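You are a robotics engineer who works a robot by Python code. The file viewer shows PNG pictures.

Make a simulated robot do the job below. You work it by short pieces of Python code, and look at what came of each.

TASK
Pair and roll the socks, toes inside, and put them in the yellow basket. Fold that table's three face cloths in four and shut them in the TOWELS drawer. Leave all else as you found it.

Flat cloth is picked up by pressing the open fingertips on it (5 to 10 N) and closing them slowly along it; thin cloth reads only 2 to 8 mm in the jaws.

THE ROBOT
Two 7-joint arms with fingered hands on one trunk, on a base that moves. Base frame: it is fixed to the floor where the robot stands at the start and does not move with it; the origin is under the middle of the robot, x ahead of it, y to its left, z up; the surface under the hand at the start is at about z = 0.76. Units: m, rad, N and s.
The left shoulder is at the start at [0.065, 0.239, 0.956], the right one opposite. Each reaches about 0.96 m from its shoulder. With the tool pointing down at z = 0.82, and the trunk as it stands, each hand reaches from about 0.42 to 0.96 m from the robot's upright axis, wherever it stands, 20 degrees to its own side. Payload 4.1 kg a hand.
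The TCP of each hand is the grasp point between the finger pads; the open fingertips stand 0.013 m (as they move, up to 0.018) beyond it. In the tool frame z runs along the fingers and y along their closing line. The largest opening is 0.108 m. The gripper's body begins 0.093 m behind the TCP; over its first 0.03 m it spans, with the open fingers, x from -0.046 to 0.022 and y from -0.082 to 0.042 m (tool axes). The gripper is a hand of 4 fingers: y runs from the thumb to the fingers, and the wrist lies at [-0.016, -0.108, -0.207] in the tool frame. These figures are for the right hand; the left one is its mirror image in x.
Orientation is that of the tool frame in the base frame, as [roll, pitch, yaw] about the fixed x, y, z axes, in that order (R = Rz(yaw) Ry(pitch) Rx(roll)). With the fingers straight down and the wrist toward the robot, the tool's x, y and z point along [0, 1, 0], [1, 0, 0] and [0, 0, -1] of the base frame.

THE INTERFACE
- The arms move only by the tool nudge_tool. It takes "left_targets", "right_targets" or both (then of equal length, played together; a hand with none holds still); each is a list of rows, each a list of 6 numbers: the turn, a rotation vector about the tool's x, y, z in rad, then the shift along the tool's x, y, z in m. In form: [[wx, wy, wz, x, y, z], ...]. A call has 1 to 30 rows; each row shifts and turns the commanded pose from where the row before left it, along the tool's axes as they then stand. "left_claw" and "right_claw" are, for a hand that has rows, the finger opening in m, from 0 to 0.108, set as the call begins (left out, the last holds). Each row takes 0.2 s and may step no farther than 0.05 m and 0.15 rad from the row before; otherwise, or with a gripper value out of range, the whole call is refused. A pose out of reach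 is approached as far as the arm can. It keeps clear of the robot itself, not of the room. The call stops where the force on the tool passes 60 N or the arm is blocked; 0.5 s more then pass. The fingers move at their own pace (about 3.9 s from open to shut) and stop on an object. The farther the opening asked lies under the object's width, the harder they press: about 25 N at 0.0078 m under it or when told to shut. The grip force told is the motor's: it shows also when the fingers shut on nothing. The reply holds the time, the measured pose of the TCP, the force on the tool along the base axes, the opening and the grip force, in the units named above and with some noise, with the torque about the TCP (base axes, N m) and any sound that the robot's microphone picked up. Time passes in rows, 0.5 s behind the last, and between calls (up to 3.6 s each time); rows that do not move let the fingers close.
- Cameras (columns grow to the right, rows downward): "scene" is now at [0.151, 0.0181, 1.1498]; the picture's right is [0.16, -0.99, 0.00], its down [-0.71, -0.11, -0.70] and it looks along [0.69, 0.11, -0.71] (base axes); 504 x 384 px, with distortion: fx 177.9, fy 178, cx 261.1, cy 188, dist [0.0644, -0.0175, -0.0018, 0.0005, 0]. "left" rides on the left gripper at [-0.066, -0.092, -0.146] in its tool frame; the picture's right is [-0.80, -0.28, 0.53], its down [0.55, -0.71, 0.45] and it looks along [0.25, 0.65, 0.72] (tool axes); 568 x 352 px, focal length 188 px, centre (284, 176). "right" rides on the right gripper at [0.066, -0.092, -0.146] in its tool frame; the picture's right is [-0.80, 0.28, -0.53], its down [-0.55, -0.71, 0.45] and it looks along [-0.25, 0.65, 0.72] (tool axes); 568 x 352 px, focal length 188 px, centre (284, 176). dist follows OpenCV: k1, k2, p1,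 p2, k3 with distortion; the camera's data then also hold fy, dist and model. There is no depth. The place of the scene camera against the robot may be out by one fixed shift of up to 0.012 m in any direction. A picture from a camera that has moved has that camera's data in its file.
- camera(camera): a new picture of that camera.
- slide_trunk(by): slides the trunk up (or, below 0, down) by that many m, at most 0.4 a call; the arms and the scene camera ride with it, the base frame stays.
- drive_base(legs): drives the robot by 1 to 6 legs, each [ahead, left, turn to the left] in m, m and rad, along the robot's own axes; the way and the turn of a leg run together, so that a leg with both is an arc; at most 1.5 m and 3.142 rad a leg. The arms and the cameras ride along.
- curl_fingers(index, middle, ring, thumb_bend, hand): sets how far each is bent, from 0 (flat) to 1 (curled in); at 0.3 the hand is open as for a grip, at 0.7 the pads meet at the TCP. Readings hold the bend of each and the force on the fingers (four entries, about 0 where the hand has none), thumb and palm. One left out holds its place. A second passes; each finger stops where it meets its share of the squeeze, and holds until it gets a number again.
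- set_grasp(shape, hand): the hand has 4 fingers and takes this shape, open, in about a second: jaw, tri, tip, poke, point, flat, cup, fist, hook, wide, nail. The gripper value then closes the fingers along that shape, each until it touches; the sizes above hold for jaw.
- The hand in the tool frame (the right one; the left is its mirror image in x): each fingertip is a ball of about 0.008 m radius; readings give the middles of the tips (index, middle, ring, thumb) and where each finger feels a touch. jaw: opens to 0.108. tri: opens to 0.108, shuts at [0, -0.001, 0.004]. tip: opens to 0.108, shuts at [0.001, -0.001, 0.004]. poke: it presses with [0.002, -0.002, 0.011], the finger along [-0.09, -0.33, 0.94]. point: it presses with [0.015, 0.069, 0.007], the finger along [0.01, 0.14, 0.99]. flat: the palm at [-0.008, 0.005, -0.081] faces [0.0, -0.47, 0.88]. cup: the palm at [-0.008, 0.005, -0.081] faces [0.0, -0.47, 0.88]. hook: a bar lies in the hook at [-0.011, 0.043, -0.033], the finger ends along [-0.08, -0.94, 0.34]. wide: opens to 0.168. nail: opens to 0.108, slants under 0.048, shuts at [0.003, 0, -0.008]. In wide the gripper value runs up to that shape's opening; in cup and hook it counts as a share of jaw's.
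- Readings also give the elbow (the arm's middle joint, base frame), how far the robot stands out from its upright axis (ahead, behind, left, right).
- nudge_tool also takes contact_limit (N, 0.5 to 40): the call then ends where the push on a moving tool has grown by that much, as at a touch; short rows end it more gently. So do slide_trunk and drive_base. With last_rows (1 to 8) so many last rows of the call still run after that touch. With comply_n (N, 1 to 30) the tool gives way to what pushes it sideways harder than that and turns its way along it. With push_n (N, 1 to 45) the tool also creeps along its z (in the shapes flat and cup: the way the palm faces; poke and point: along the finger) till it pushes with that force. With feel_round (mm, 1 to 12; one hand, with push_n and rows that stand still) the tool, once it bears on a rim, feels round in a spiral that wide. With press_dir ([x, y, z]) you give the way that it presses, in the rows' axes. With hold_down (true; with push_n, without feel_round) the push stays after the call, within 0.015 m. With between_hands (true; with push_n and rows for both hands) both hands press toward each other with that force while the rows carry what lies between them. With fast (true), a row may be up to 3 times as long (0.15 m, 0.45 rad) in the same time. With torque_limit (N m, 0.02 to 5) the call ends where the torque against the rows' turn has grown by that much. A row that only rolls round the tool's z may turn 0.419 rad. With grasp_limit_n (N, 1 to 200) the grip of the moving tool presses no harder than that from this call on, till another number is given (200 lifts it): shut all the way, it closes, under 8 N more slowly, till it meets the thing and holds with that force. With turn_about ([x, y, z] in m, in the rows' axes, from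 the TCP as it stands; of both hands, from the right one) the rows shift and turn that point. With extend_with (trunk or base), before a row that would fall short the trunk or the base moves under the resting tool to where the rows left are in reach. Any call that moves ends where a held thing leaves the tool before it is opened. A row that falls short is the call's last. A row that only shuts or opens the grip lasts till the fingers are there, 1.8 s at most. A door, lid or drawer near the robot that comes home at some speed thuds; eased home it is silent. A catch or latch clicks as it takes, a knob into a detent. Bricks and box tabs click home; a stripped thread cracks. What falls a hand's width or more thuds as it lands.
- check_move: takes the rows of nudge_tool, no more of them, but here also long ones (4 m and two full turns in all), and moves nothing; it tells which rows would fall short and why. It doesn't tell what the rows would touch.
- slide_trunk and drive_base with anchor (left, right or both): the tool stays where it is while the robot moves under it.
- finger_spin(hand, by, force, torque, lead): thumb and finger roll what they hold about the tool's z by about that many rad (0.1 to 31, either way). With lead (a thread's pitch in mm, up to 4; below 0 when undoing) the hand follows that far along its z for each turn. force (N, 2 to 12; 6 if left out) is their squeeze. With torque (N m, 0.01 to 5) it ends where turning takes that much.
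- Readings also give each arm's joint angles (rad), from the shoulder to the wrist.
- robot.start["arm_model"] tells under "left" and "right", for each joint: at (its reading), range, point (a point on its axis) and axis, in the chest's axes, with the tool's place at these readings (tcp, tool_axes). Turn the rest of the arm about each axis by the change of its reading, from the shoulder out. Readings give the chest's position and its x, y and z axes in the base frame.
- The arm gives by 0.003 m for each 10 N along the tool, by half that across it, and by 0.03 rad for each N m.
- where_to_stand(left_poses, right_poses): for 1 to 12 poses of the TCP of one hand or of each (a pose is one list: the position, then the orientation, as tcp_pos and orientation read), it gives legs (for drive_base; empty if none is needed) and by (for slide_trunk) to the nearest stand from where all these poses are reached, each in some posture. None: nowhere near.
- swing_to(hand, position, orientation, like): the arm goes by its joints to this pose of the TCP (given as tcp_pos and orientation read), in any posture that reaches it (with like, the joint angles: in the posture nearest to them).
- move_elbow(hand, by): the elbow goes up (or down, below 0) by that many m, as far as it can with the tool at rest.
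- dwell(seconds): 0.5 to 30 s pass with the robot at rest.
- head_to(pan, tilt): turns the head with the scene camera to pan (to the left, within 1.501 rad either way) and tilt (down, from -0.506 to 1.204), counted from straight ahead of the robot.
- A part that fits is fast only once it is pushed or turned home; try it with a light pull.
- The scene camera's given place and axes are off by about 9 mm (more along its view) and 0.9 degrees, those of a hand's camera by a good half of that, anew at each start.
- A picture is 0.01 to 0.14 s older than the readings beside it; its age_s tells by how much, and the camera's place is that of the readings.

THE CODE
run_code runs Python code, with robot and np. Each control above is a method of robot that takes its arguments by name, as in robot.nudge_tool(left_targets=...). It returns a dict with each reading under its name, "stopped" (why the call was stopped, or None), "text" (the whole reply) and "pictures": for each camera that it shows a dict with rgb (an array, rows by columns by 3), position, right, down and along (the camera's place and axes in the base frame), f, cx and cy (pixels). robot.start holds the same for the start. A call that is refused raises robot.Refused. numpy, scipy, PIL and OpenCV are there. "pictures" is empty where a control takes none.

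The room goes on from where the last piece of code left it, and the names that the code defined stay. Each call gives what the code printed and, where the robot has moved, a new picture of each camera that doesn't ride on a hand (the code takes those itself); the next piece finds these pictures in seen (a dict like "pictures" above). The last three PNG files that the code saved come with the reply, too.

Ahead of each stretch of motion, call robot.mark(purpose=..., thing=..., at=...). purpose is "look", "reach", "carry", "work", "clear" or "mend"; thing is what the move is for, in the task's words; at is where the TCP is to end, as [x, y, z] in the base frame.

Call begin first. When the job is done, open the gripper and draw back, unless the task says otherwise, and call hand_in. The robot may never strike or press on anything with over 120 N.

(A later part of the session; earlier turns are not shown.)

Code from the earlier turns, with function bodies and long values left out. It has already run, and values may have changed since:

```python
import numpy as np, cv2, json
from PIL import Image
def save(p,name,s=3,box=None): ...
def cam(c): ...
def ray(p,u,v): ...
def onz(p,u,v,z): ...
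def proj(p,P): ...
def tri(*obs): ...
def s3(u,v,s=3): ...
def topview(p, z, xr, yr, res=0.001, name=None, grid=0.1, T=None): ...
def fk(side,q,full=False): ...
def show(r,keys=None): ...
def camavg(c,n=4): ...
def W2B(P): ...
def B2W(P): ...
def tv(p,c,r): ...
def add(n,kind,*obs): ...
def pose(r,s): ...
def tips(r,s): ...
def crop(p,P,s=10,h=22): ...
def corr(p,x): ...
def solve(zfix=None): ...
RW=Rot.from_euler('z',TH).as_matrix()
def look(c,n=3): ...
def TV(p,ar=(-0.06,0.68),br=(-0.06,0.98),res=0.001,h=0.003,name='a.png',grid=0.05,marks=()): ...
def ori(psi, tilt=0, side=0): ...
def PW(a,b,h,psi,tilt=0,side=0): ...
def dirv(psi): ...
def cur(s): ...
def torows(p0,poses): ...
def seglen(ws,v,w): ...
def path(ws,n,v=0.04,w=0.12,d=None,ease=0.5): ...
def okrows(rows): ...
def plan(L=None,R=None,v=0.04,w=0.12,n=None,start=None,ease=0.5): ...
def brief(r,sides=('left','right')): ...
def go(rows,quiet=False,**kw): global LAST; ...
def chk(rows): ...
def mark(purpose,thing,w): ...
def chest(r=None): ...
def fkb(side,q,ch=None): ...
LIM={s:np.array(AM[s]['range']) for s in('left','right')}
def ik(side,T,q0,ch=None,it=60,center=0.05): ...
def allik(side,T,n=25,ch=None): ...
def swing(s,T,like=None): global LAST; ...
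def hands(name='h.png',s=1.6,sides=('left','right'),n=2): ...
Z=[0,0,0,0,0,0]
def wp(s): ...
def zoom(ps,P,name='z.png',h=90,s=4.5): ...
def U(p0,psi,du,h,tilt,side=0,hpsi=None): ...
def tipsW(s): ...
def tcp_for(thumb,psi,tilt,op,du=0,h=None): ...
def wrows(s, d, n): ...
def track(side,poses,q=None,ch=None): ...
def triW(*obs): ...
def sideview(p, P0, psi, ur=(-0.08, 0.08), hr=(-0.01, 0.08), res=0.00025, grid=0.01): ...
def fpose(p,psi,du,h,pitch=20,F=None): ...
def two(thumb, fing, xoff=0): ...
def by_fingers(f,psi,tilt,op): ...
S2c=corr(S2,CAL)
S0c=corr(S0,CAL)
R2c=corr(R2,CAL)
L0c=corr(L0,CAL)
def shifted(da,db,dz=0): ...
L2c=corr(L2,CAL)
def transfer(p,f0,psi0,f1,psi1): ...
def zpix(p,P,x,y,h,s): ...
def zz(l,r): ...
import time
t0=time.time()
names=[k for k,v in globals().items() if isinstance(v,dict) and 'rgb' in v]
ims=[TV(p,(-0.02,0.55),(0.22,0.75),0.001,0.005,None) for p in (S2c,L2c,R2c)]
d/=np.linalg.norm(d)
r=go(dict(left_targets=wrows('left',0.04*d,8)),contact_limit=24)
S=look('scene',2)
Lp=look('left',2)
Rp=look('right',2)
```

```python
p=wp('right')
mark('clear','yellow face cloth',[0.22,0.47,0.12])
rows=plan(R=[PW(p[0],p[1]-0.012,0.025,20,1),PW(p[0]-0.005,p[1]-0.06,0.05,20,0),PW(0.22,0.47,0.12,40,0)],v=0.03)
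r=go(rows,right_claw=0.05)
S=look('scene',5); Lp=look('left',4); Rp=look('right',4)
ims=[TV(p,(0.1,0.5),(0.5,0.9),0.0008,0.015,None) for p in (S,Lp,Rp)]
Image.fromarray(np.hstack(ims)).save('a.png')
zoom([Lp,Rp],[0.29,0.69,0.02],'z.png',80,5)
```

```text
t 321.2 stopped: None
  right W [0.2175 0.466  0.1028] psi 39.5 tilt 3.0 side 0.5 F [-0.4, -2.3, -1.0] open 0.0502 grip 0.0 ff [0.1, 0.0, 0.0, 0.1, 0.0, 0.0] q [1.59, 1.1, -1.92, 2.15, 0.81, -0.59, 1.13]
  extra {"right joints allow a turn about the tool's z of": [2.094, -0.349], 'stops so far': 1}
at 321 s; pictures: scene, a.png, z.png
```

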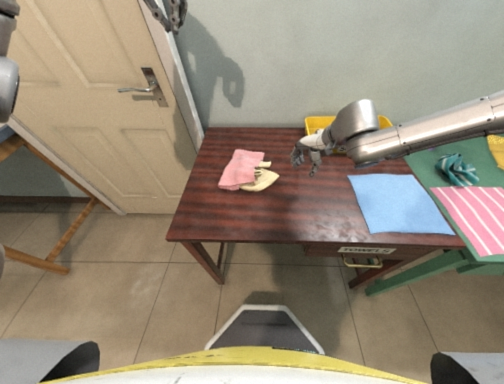

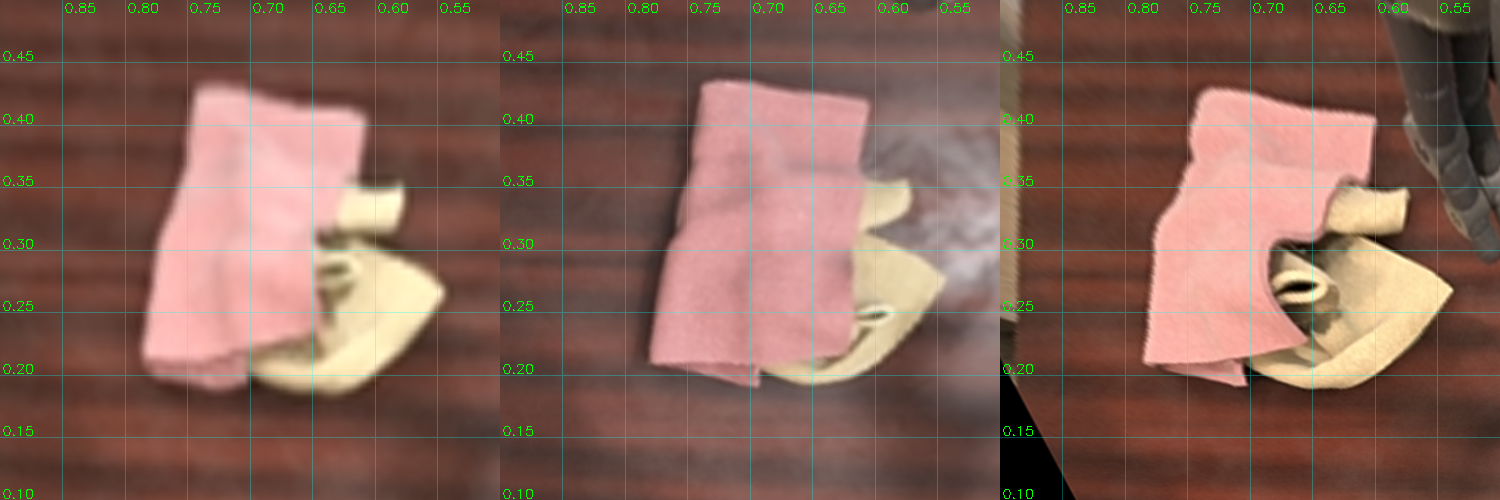

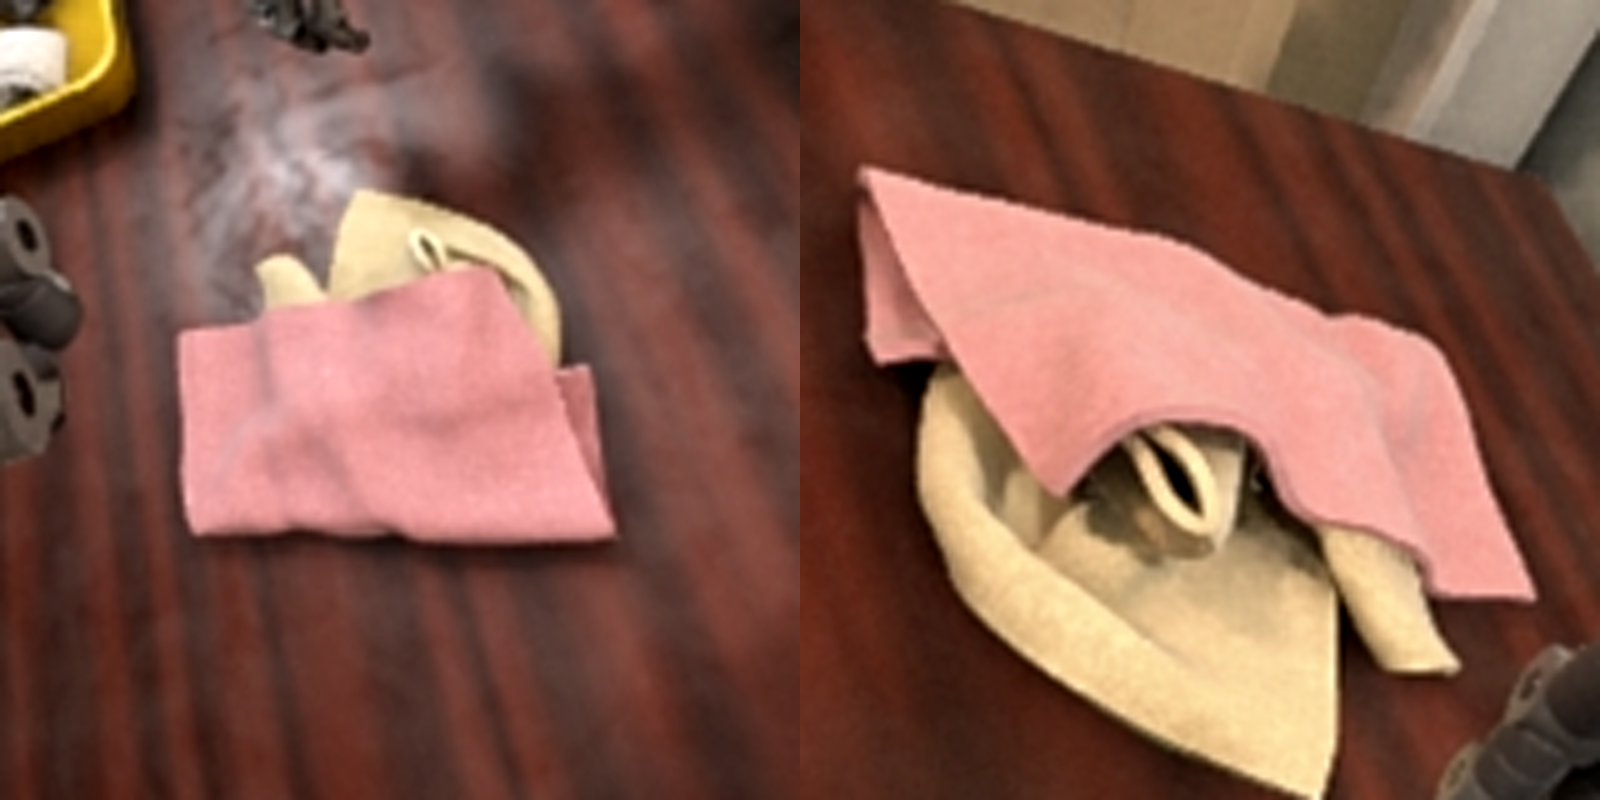

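```python
C=[0.29,0.69,0.02]
zl=lambda x,y: zpix(Lp,C,x,y,80,5); zr=lambda x,y: zpix(Rp,C,x-800,y,80,5)
for n,a,b in [('P1',(497,270),(1062,497)),('P2',(180,335),(1535,600)),('foldnear',(615,538),(865,170)),('botcorner',(588,367),(875,363)),('loop',(415,232),(1212,533)),('Y1',(357,190),(1320,798)),('Y2',(256,266),(1460,668))]:
    print(n,triW(zl(*a),zr(*b)))
zoom([Lp,Rp],[0.25,0.64,0.03],'z.png',45,9)
zoom([S],[0.29,0.66,0.03],'z2.png',100,4.5)
print(B2W(np.array(Lp['position'])),B2W(np.array(Rp['position'])))
```

```text
P1 (array([0.2167, 0.6358, 0.0379]), [0.0016, 0.0016])
P2 (array([0.4203, 0.6044, 0.005 ]), [0.0021, 0.0021])
foldnear (array([0.2103, 0.7819, 0.0164]), [0.0003, 0.0003])
botcorner (array([0.1904, 0.6971, 0.0203]), [0.0007, 0.0007])
loop (array([0.2477, 0.6077, 0.056 ]), [0.0011, 0.0011])
Y1 (array([0.2765, 0.5408, 0.0072]), [0.0019, 0.0019])
Y2 (array([0.3544, 0.5751, 0.0122]), [0.0023, 0.0023])
[0.21116095 0.87702086 0.59551703] [0.11483138 0.46057918 0.25335205]
at 321 s; pictures: z.png, z2.png
```

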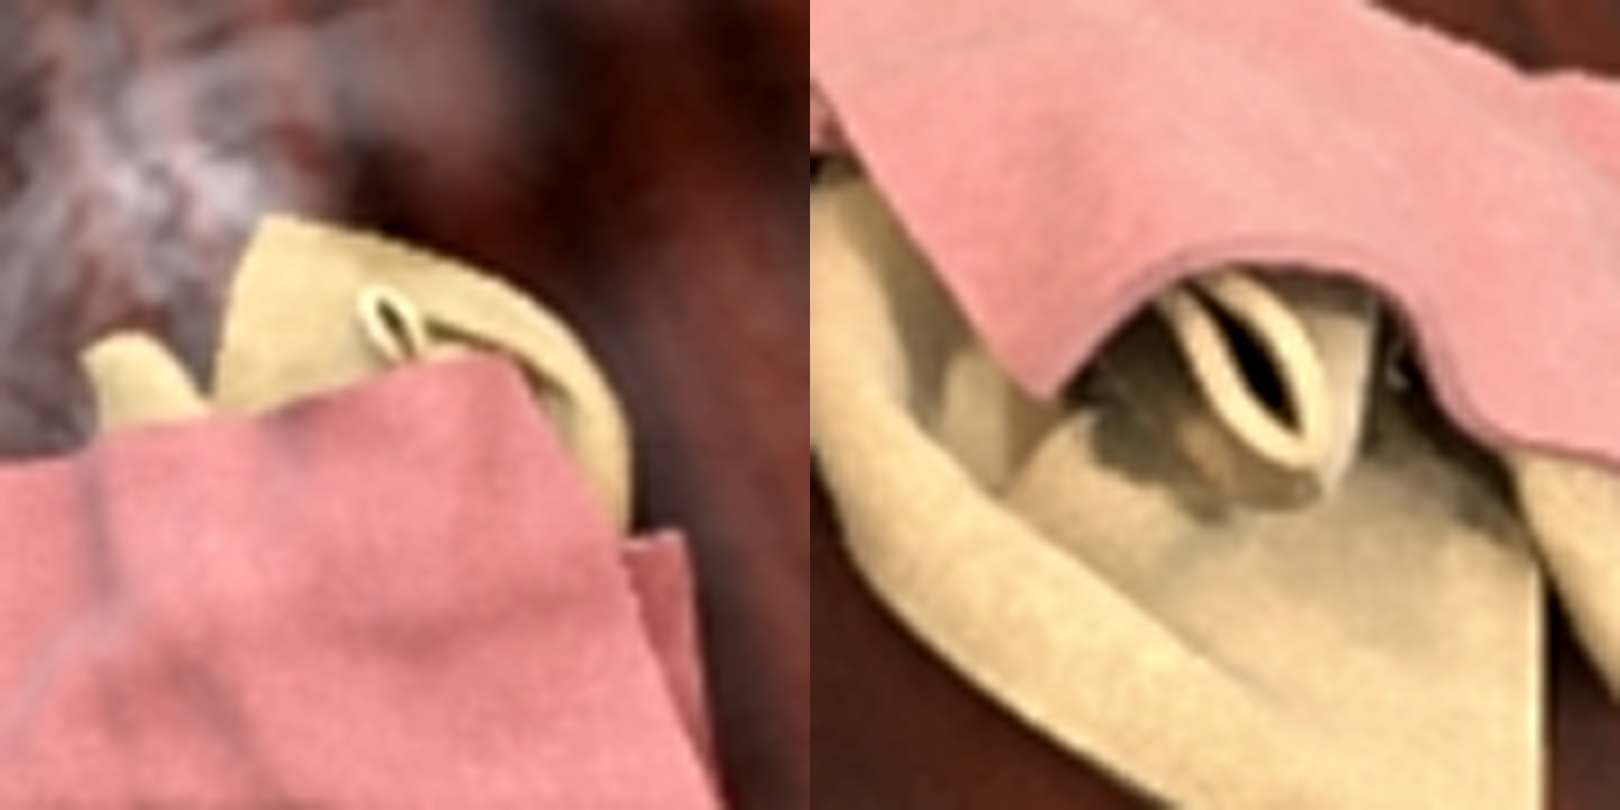

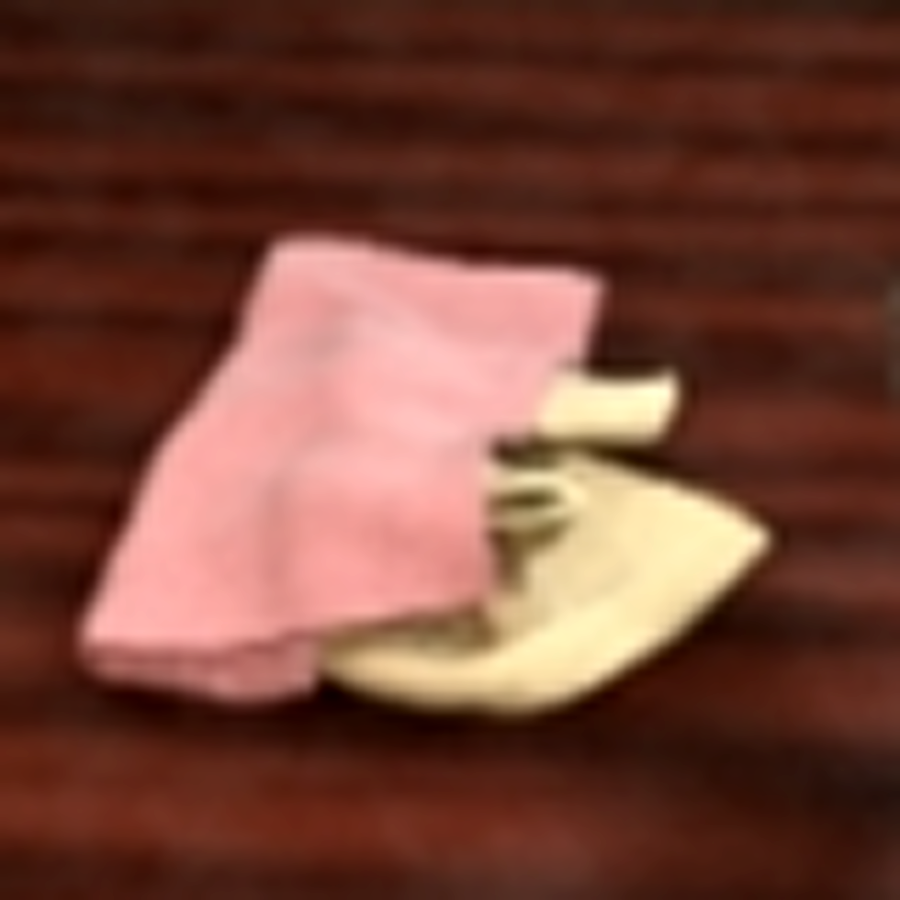

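```python
def polyray(pa,ptsA,pb,polyB):
    # for image points of camera a, the point on their rays that projects on a polyline of camera b
    out=[]
    PB=np.array([[u,v] for _,u,v in polyB]); 
    dense=np.vstack([np.linspace(PB[i],PB[i+1],30) for i in range(len(PB)-1)])
    for _,u,v in ptsA:
        o,d=ray(pa,u,v); ts=np.linspace(0.05,0.9,1700); X=o+ts[:,None]*d; X=X[(B2W(X)[:,2]>-0.005)]
        uv=proj(pb,X); D=np.linalg.norm(uv[:,None]-dense[None],axis=2).min(1); i=D.argmin(); out.append((B2W(X[i]).round(4),round(float(D[i]),1)))
    return out
C=[0.25,0.64,0.03]
zl=lambda x,y: zpix(Lp,C,x,y,45,9); zr=lambda x,y: zpix(Rp,C,x-810,y,45,9)
archR=[zr(*q) for q in [(1045,400),(1090,345),(1140,290),(1190,255),(1260,245),(1340,252),(1400,285),(1440,350),(1480,425),(1540,448),(1619,470)]]
archL=[zl(*q) for q in [(515,365),(480,352),(440,358),(390,372),(330,392),(270,410),(200,418),(110,435)]]
for x in polyray(Rp,archR[:-1],Lp,archL): print('arch',x)
sideR=[zr(*q) for q in [(1045,400),(990,345),(930,255),(870,170),(815,100)]]
sideL=[zl(*q) for q in [(515,365),(560,450),(610,540),(660,670),(715,800)]]
for x in polyray(Rp,sideR,Lp,sideL): print('side',x)
rimR=[zr(*q) for q in [(815,200),(820,400),(880,570),(1000,680),(1150,780)]]
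rimS=None
# yellow rim: inner top line
rimR=[zr(*q) for q in [(890,250),(905,390),(1000,500),(1130,600),(1280,700)]]
rimL=[zl(*q) for q in [(590,480),(585,415),(545,370),(480,335),(420,318)]]
for x in polyray(Rp,rimR,Lp,rimL): print('rim',x)
```

```text
arch (array([0.2181, 0.6358, 0.0374]), 0.0)
arch (array([0.2227, 0.6363, 0.0492]), 0.1)
arch (array([0.229 , 0.6387, 0.0585]), 0.1)
arch (array([0.2357, 0.64  , 0.0646]), 0.1)
arch (array([0.2467, 0.6407, 0.0665]), 0.1)
arch (array([0.2607, 0.6407, 0.0658]), 0.1)
arch (array([0.2727, 0.639 , 0.061 ]), 0.1)
arch (array([0.283 , 0.6346, 0.0507]), 0.0)
arch (array([0.2942, 0.6286, 0.0381]), 0.1)
arch (array([0.307 , 0.625 , 0.0356]), 0.0)
side (array([0.2184, 0.6364, 0.0367]), 0.9)
side (array([0.2148, 0.6492, 0.034 ]), 0.1)
side (array([0.2129, 0.67  , 0.0305]), 0.1)
side (array([0.2104, 0.6902, 0.0272]), 0.1)
side (array([0.21  , 0.7141, 0.0182]), 0.1)
rim (array([0.205 , 0.6659, 0.0355]), 0.0)
rim (array([0.204 , 0.6501, 0.0226]), 0.0)
rim (array([0.2124, 0.6302, 0.0205]), 0.1)
rim (array([0.2278, 0.6117, 0.0174]), 0.1)
rim (array([0.2494, 0.5934, 0.0107]), 4.0)
at 321 s; pictures: none, as the robot has not moved
```

```python
rows=plan(R=[PW(0.36,0.58,0.11,72,-2),PW(0.404,0.622,0.06,83,-3.5),PW(0.404,0.622,0.035,83,-3.5)],v=0.04)
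print(len(rows['right_targets'])); chk(rows)
q=track('right',[PW(0.30,0.53,0.11,60,-2),PW(0.36,0.58,0.11,72,-2),PW(0.404,0.622,0.06,83,-3.5),PW(0.404,0.622,0.017,83,-3.5),PW(0.37,0.6,0.15,60),PW(0.33,0.56,0.3,30),PW(0.3,0.55,0.38,0)])
print(LIM)
```

```text
8
8 rows: every row is in reach
right fingertips at the last pose, as now bent (base frame): [[1.106, 0.703, 0.811], [1.123, 0.698, 0.811], [1.139, 0.693, 0.815], [1.098, 0.637, 0.808]]
   [0.3  0.53 0.11] [ 1.36  0.9  -1.46  1.8   1.38 -0.65  0.2 ] err 0.000 elbow [0.04 0.16 0.39]
   [0.36 0.58 0.11] [ 1.26  0.61 -1.1   1.37  1.59 -0.96 -0.35] err 0.000 elbow [0.07 0.25 0.32]
   [0.404 0.622 0.06 ] [ 1.28  0.25 -0.84  0.73  1.6  -1.16 -0.94] err 0.000 elbow [0.09 0.38 0.29]
   [0.404 0.622 0.017] [ 1.27  0.15 -0.75  0.53  1.54 -1.16 -1.08] err 0.000 elbow [0.08 0.41 0.28]
   [0.37 0.6  0.15] [ 1.23  0.54 -0.96  1.41  1.31 -1.11 -0.03] err 0.000 elbow [0.08 0.27 0.31]
   [0.33 0.56 0.3 ] [ 1.52  0.82 -1.17  1.77  1.24 -1.2   0.82] err 0.000 elbow [0.06 0.21 0.44]
   [0.3  0.55 0.38] [ 1.9   0.87 -1.45  1.85  1.35 -1.36  1.44] err 0.000 elbow [0.04 0.23 0.57]
{'left': array([[-1.15192,  2.96706],
       [-0.40143,  2.56563],
       [-2.56563,  2.56563],
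       [ 0.03491,  2.51327],
       [-2.86234,  2.86234],
       [-2.00713,  2.00713],
       [-3.00197,  3.00197]]), 'right': array([[-1.15192,  2.96706],
       [-0.40143,  2.56563],
       [-2.56563,  2.56563],
       [ 0.03491,  2.51327],
       [-2.86234,  2.86234],
       [-2.00713,  2.00713],
       [-3.00197,  3.00197]])}
at 321 s; pictures: scene
```

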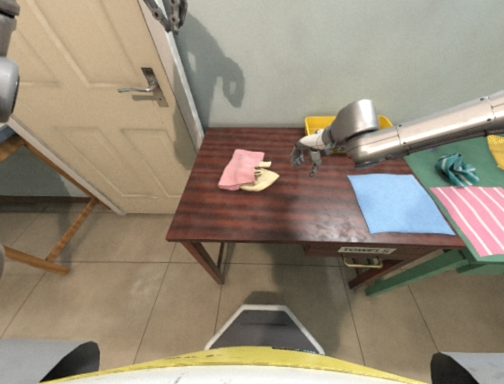

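```python
mark('reach','pink face cloth',[0.404,0.622,0.017])
rows=plan(R=[PW(0.35,0.57,0.11,72,-2),PW(0.404,0.622,0.06,83,-3.5),PW(0.404,0.622,0.032,83,-3.5)],v=0.04)
r=go(rows,right_claw=0.044)
print(tipsW('right').round(4))
Rp=look('right',4); Lp=look('left',4)
t=tipsW('right')
ims=[TV(p,(0.33,0.48),(0.54,0.74),0.0003,0.005,None,marks=t) for p in (Rp,Lp)]
Image.fromarray(np.hstack(ims)).save('a.png'); save(Rp,'r.png',2)
```

```text
t 323.6 stopped: None
  right W [0.4057 0.6239 0.0296] psi 82.8 tilt -3.4 side 0.2 F [-1.3, -0.3, 0.2] open 0.0444 grip 0.3 ff [0.0, 0.0, 0.0, 0.0, 0.0, 0.0] q [1.4, 0.27, -1.31, 0.61, 2.12, -0.99, -1.08]
  extra {"right joints allow a turn about the tool's z of": [0.524, 0.0], 'stops so far': 1}
[[0.4008 0.6535 0.0273]
 [0.4188 0.6522 0.0277]
 [0.436  0.6513 0.0313]
 [0.404  0.594  0.025 ]]
at 324 s; pictures: scene, a.png, r.png
```

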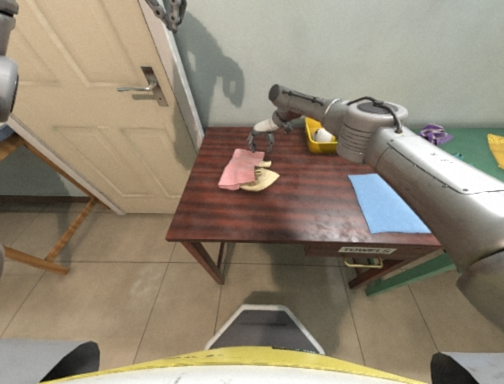

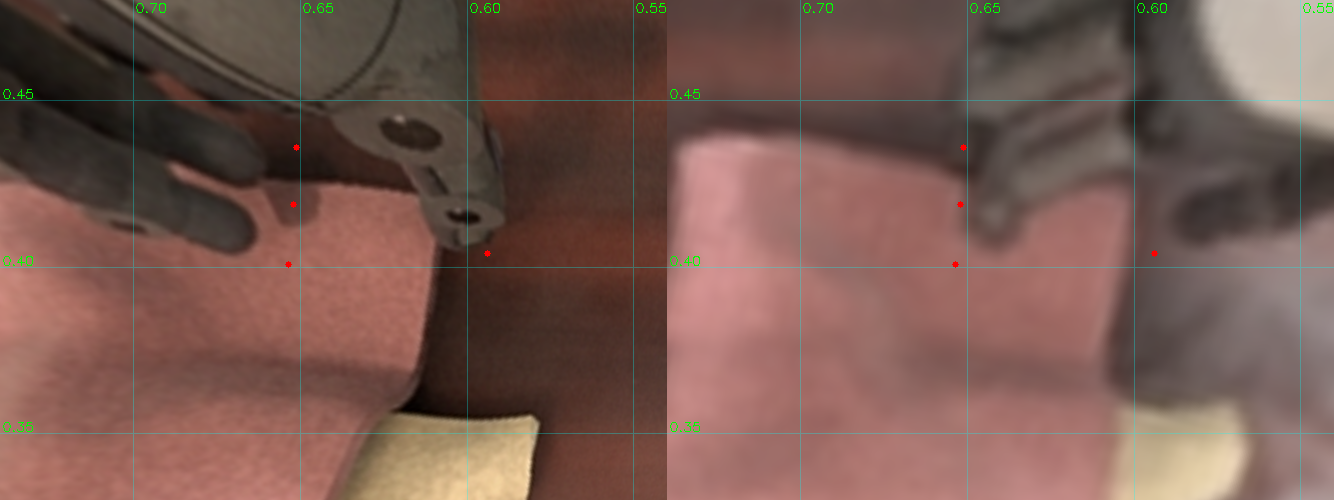

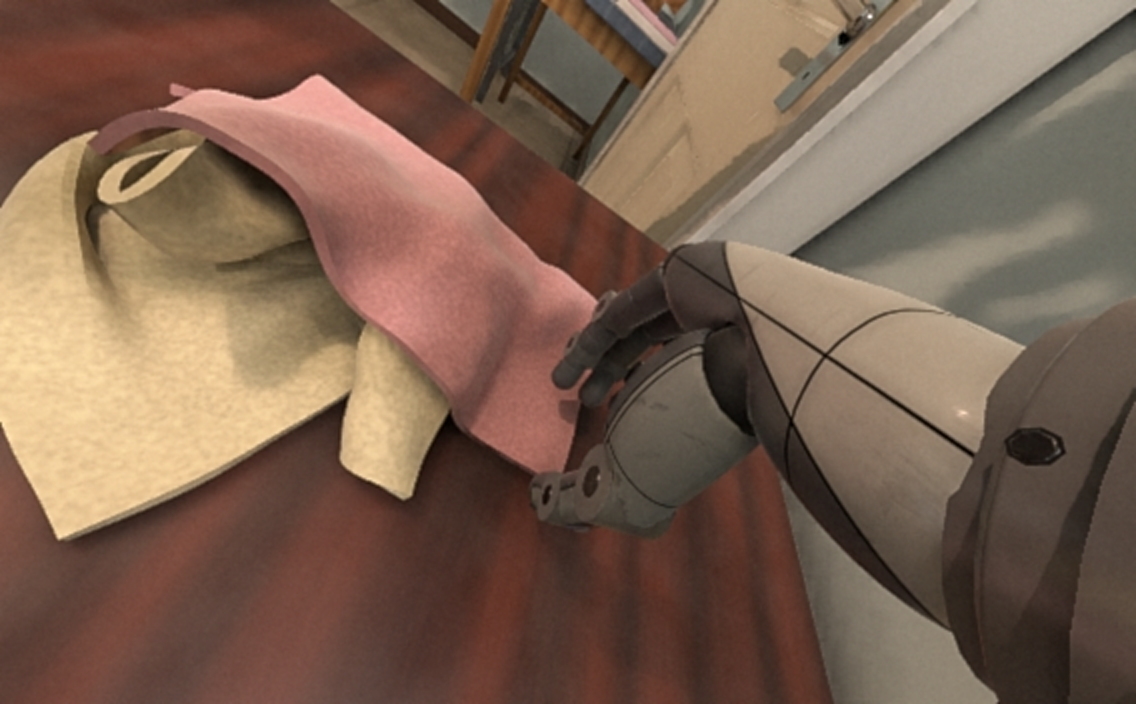

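```python
rows=plan(R=[PW(0.402,0.623,0.019,83,-3.5)],v=0.02)
r=go(rows,quiet=True)
r=go(dict(right_targets=[Z]*5),push_n=7)
print(tipsW('right').round(4))
```

```text
t 326.0 stopped: None
  right W [0.4028 0.623  0.015 ] psi 83.2 tilt -3.0 side 0.2 F [-1.0, 0.3, 9.4] open 0.0432 grip 0.1 ff [0.0, 0.0, 0.0, 0.0, 8.4, 0.1] q [1.38, 0.23, -1.28, 0.55, 2.1, -1.0, -1.12]
  extra {'left_mean force': [-0.12, 0.22, -0.53], 'right_mean force': [-0.2, -0.05, 5.23], 'right_touch': [None, None, None, [0.0012, -0.0337, 0.0126]], "right joints allow a turn about the tool's z of": [0.524, 0.0], 'stops so far': 1}
[[0.3977 0.6526 0.0125]
 [0.417  0.6528 0.0119]
 [0.4329 0.6506 0.0164]
 [0.4023 0.593  0.0097]]
at 326 s; pictures: scene
```

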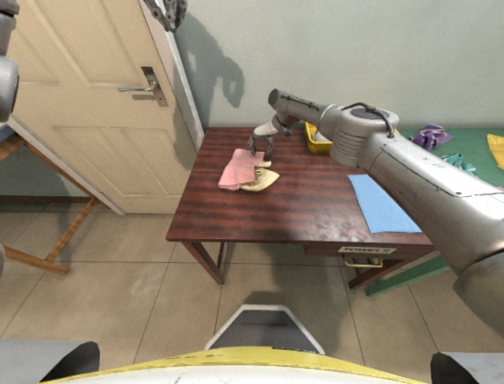

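```python
mark('work','pink face cloth',[0.404,0.642,0.017])
rows=[[0.022,0,0,0,0.0022,0]]+[[0,0,0,0,0.0024,0]]*8+[Z]*3
r=go(dict(right_targets=rows),push_n=7,right_claw=0)
print(tipsW('right').round(4), r['right_fingertips'])
Rp=look('right',3); save(Rp,'r.png',5,(200,110,400,290))
```

```text
t 328.3 stopped: None
  right W [0.4047 0.6427 0.0153] psi 83.2 tilt -2.3 side -0.3 F [0.8, -2.9, 5.9] open 0.0 grip 24.8 ff [0.0, 0.0, 0.1, 0.0, 0.1, 0.0] q [1.4, 0.11, -1.14, 0.36, 1.97, -1.07, -1.17]
  extra {'right hand out of reach, approached as far as the arm can': 'row 9 (row 9: the arm is stretched; short by 0.002 m and 0.0 rad)', "right joints allow a turn about the tool's z of": [0.0, 0.0], 'stops so far': 1}
[[0.3954 0.6477 0.0102]
 [0.4168 0.6475 0.0107]
 [0.4318 0.6391 0.0153]
 [0.4044 0.6319 0.01  ]] [[0.0099, 0.0037, 0.0052], [-0.0114, 0.006, 0.0049], [-0.0273, -0.0004, 0.0001], [-0.001, -0.011, 0.0049]]
at 328 s; pictures: scene, r.png
```

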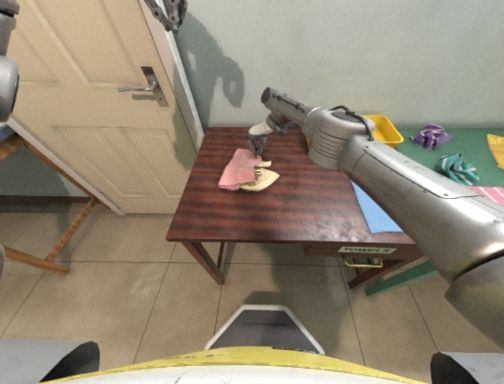

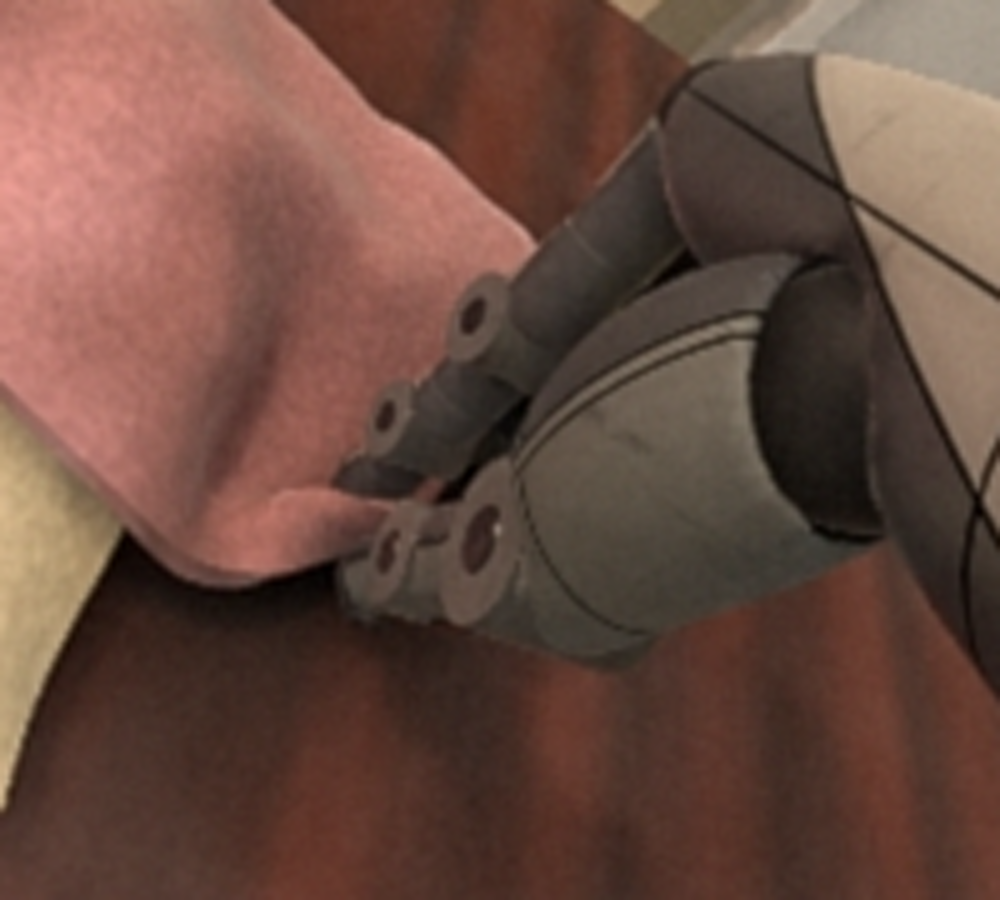

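```python
mark('carry','pink face cloth',[0.3,0.57,0.36])
rows=plan(R=[PW(0.395,0.635,0.07,80,-2),PW(0.35,0.6,0.21,48,0),PW(0.3,0.57,0.36,10,0)],
          L=[PW(0.285,0.815,0.42,-70),PW(0.26,0.82,0.32,-55),PW(0.24,0.82,0.22,-40)],v=0.022,w=0.1)
chk(rows)
r=go(rows,left_claw=0.05)
print(r['right_fingertips'])
S=look('scene',2); Lp=look('left',2); Rp=look('right',2)
save(S,'s.png',6,(170,40,330,220)); save(Lp,'l.png',2); save(Rp,'r.png',2)
```

```text
17 rows: every row is in reach
left fingertips at the last pose, as now bent (base frame): [[0.968, 0.883, 0.995], [0.982, 0.896, 0.996], [0.997, 0.906, 1.0], [0.965, 0.9, 0.999]]
right fingertips at the last pose, as now bent (base frame): [[0.995, 0.644, 1.133], [0.997, 0.623, 1.133], [0.991, 0.607, 1.138], [0.98, 0.634, 1.133]]
t 333.0 stopped: None
  left W [0.2383 0.82   0.2211] psi -40.2 tilt -0.1 side -0.1 F [-0.6, -0.7, -0.6] open 0.049 grip 0.0 ff [0.0, 0.1, 0.0, 0.1, 0.0, 0.0] q [0.85, 1.07, -0.55, 2.13, 1.26, -1.34, 0.38]
  right W [0.2983 0.5691 0.3585] psi 10.2 tilt 0.2 side 0.0 F [1.4, -0.3, -3.2] open 0.0 grip 25.7 ff [0.0, 0.1, 0.0, 0.0, 0.1, 0.0] q [1.75, 0.85, -1.29, 1.87, 1.27, -1.37, 1.28]
  extra {"left joints allow a turn about the tool's z of": [3.316, -2.443], "right joints allow a turn about the tool's z of": [2.094, -2.269], 'stops so far': 1}
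[[0.0107, 0.0051, 0.0052], [-0.0117, 0.0035, 0.0048], [-0.0273, -0.0004, 0.0001], [0.0012, -0.0079, 0.0041]]
at 333 s; pictures: scene, s.png, l.png, r.png
```

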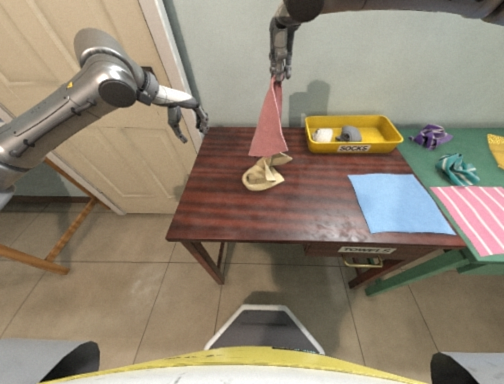

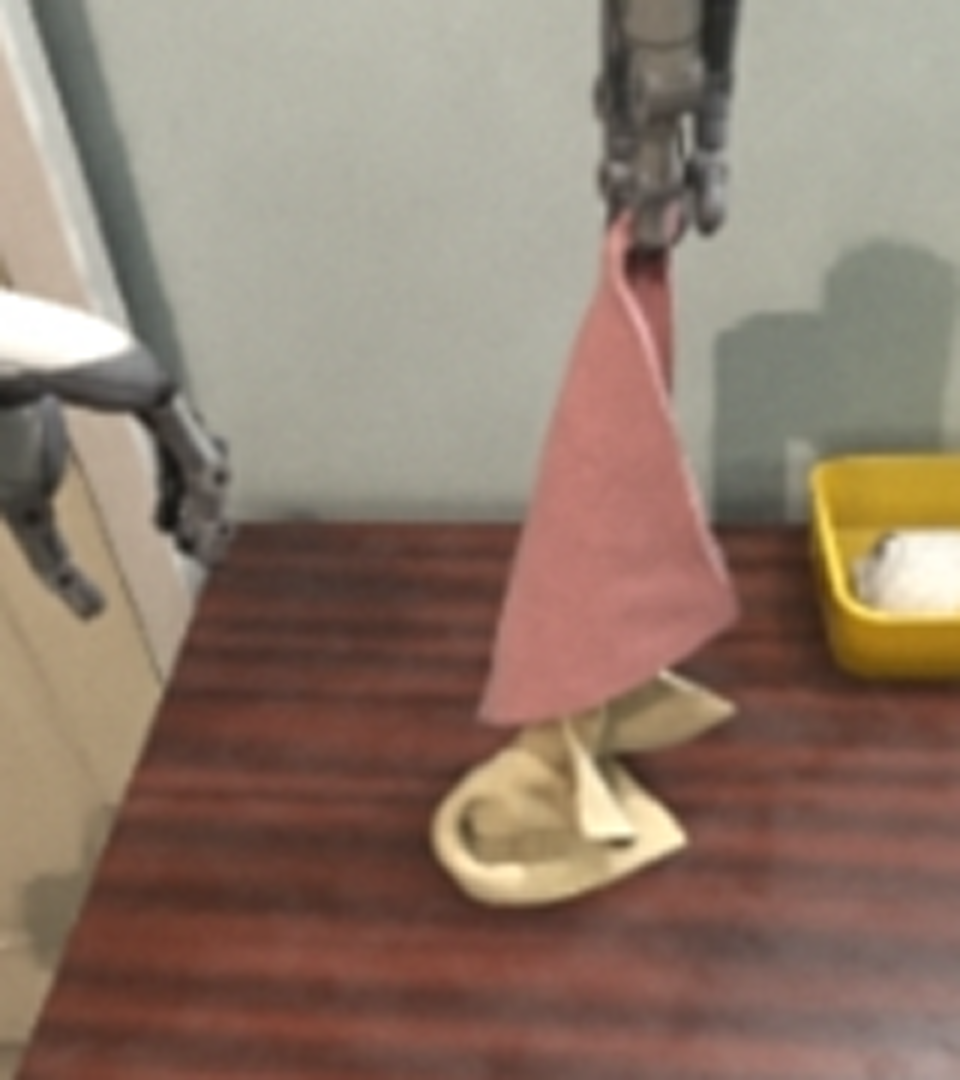

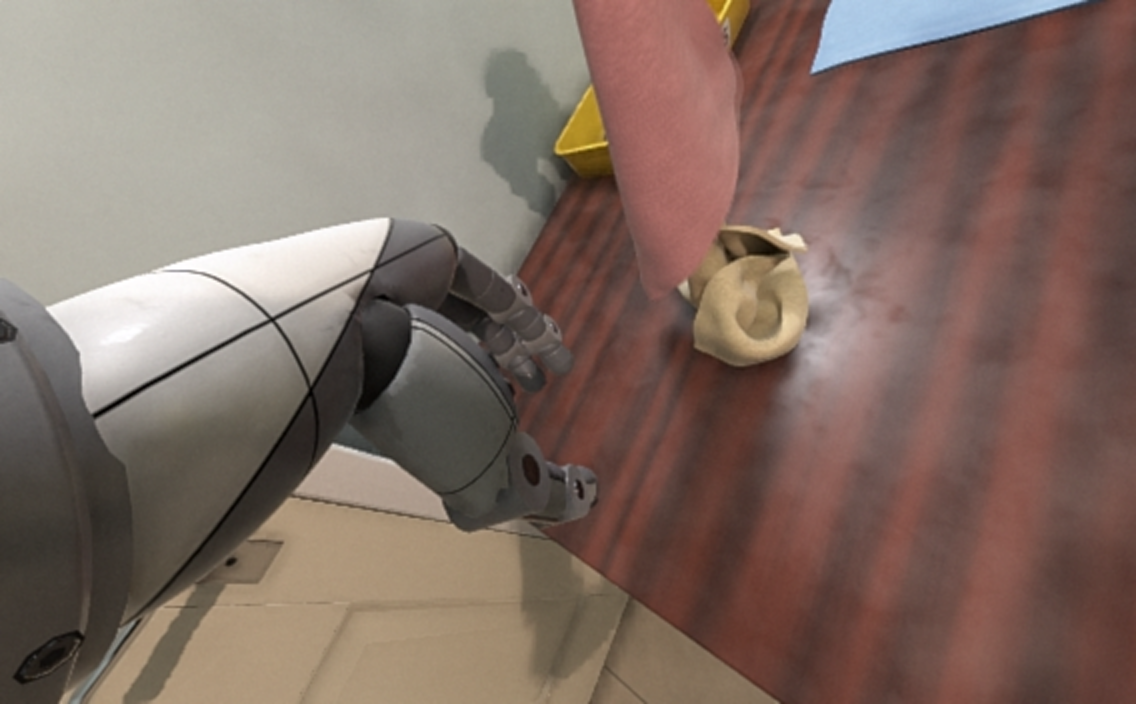

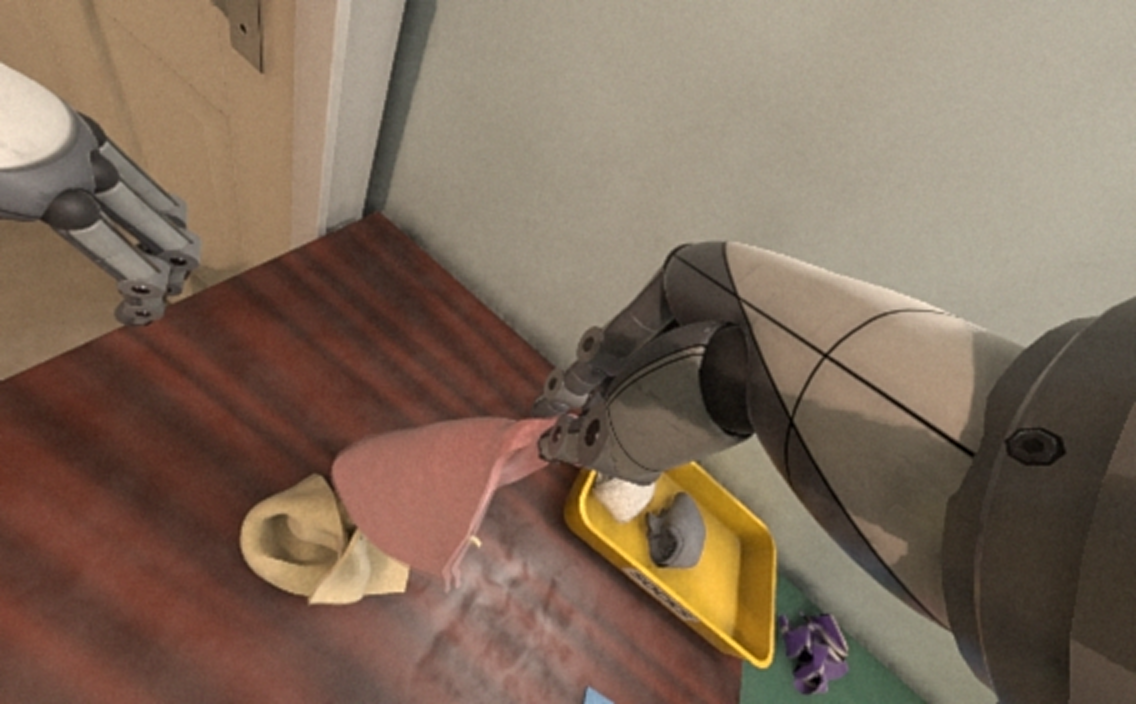

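```python
LAST=robot.dwell(seconds=2.0)
S=look('scene',2); Lp=look('left',2); Rp=look('right',2)
save(S,'s.png',8,(220,60,320,200)); zoom([Lp,Rp],[0.27,0.58,0.1],'z.png',75,5.3)
```

```text
at 338 s; pictures: scene, s.png, z.png
```

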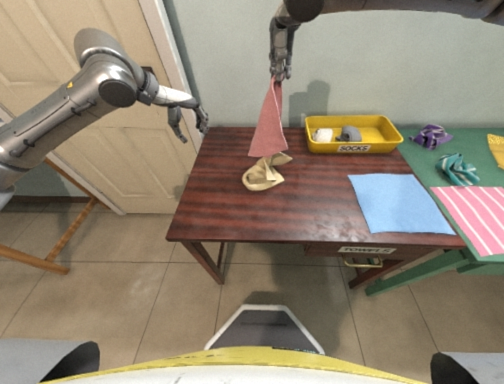

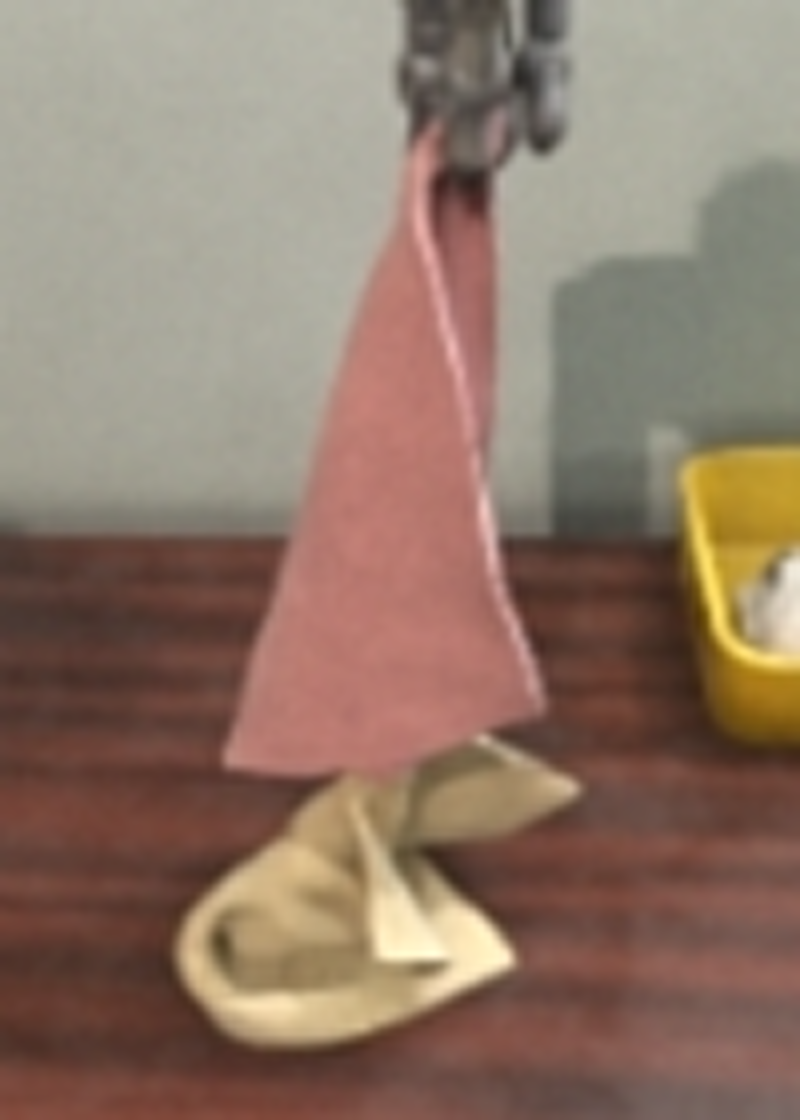

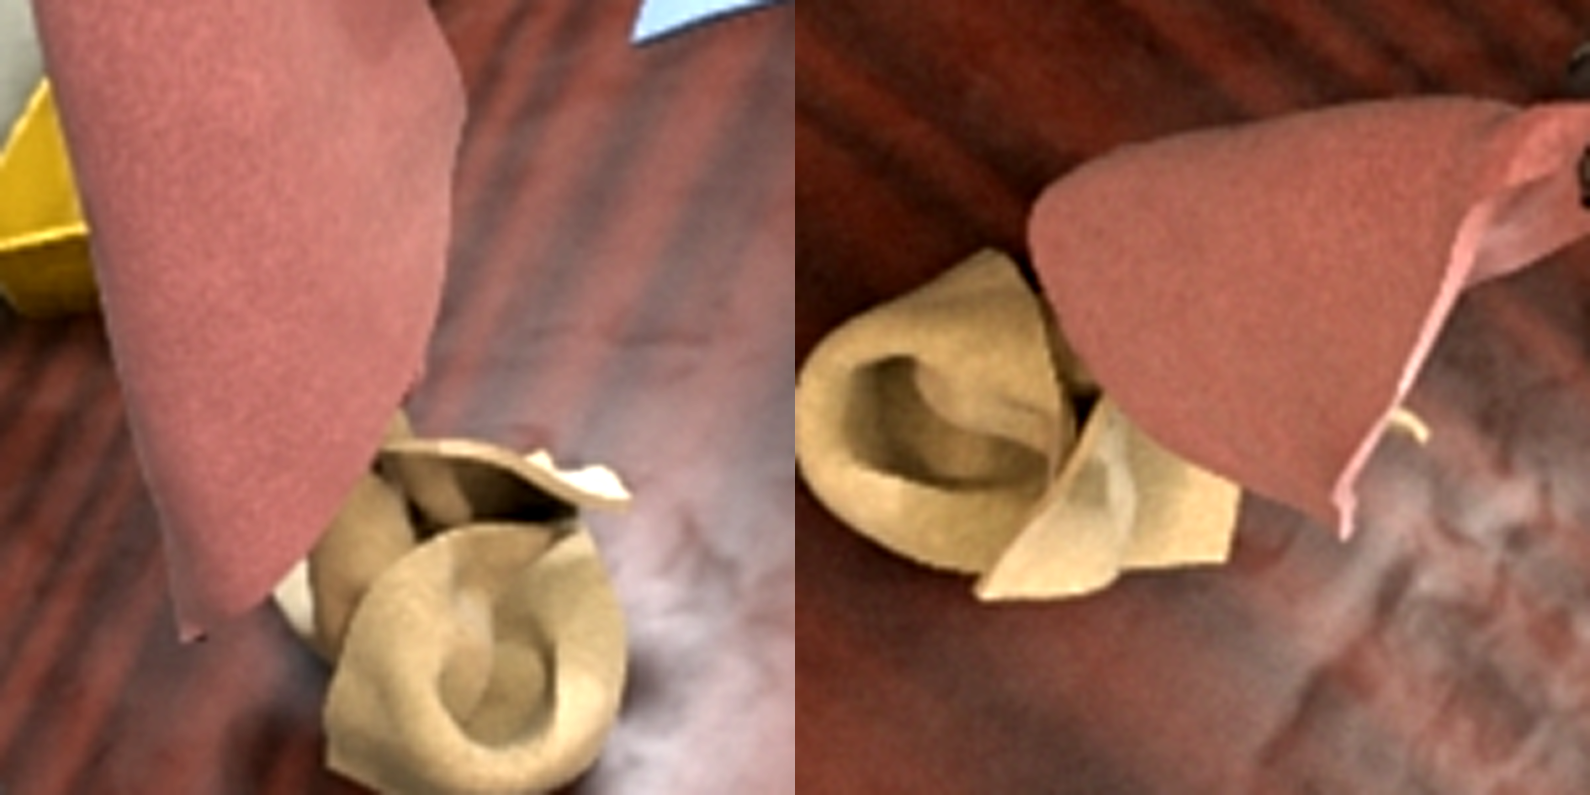

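```python
C=[0.27,0.58,0.1]
zl=lambda x,y: zpix(Lp,C,x,y,75,5.3); zr=lambda x,y: zpix(Rp,C,x-795,y,75,5.3); zs=lambda x,y:(S,220+(x+.5)/8-.5,60+(y+.5)/8-.5)
print('P1',triW(zs(545,712),zr(1345,538)))
edgeS=[zs(*q) for q in [(545,712),(500,570),(470,420),(440,300),(415,220)]]
edgeR=[zr(*q) for q in [(1345,538),(1342,495),(1400,395),(1460,260),(1480,205),(1530,120)]]
for x in polyray(Rp,edgeR,S,edgeS): print('edge',x)
botS=[zs(*q) for q in [(545,712),(480,735),(400,768),(320,775),(228,765)]]
botL=[zl(*q) for q in [(465,110),(445,270),(420,370),(350,490),(280,580),(220,620),(185,640)]]
botR=[zr(*q) for q in [(1345,538),(1240,485),(1130,420),(1060,330),(1030,230)]]
for x in polyray(Rp,botR,Lp,botL): print('bot',x)
print('Yc',triW(zl(632,497),zr(978,598)), triW(zs(450,962),zr(978,598)))
print('Y2',triW(zs(582,790),zr(1428,440)))
print('Y1',triW(zs(517,962),zr(1228,560)))
```

```text
P1 (array([0.2544, 0.5253, 0.1594]), [0.0002, 0.0002])
edge (array([0.2544, 0.525 , 0.1593]), 0.1)
edge (array([0.2504, 0.5488, 0.2258]), 0.1)
edge (array([0.2836, 0.5437, 0.1983]), 0.0)
edge (array([0.2827, 0.5727, 0.3011]), 0.0)
edge (array([0.2857, 0.5795, 0.3204]), 0.0)
edge (array([0.3148, 0.5785, 0.3074]), 0.0)
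bot (array([0.2545, 0.5249, 0.1588]), 0.5)
bot (array([0.2514, 0.5579, 0.1462]), 0.1)
bot (array([0.25  , 0.595 , 0.1339]), 0.0)
bot (array([0.2594, 0.6292, 0.1233]), 0.3)
bot (array([0.2791, 0.6594, 0.1087]), 0.1)
Yc (array([0.1993, 0.5927, 0.0659]), [0.001, 0.001]) (array([0.1981, 0.577 , 0.063 ]), [0.0152, 0.0152])
Y2 (array([0.3141, 0.4923, 0.0623]), [0.0008, 0.0008])
Y1 (array([0.2492, 0.5226, 0.0055]), [0.0012, 0.0012])
at 338 s; pictures: none, as the robot has not moved
```

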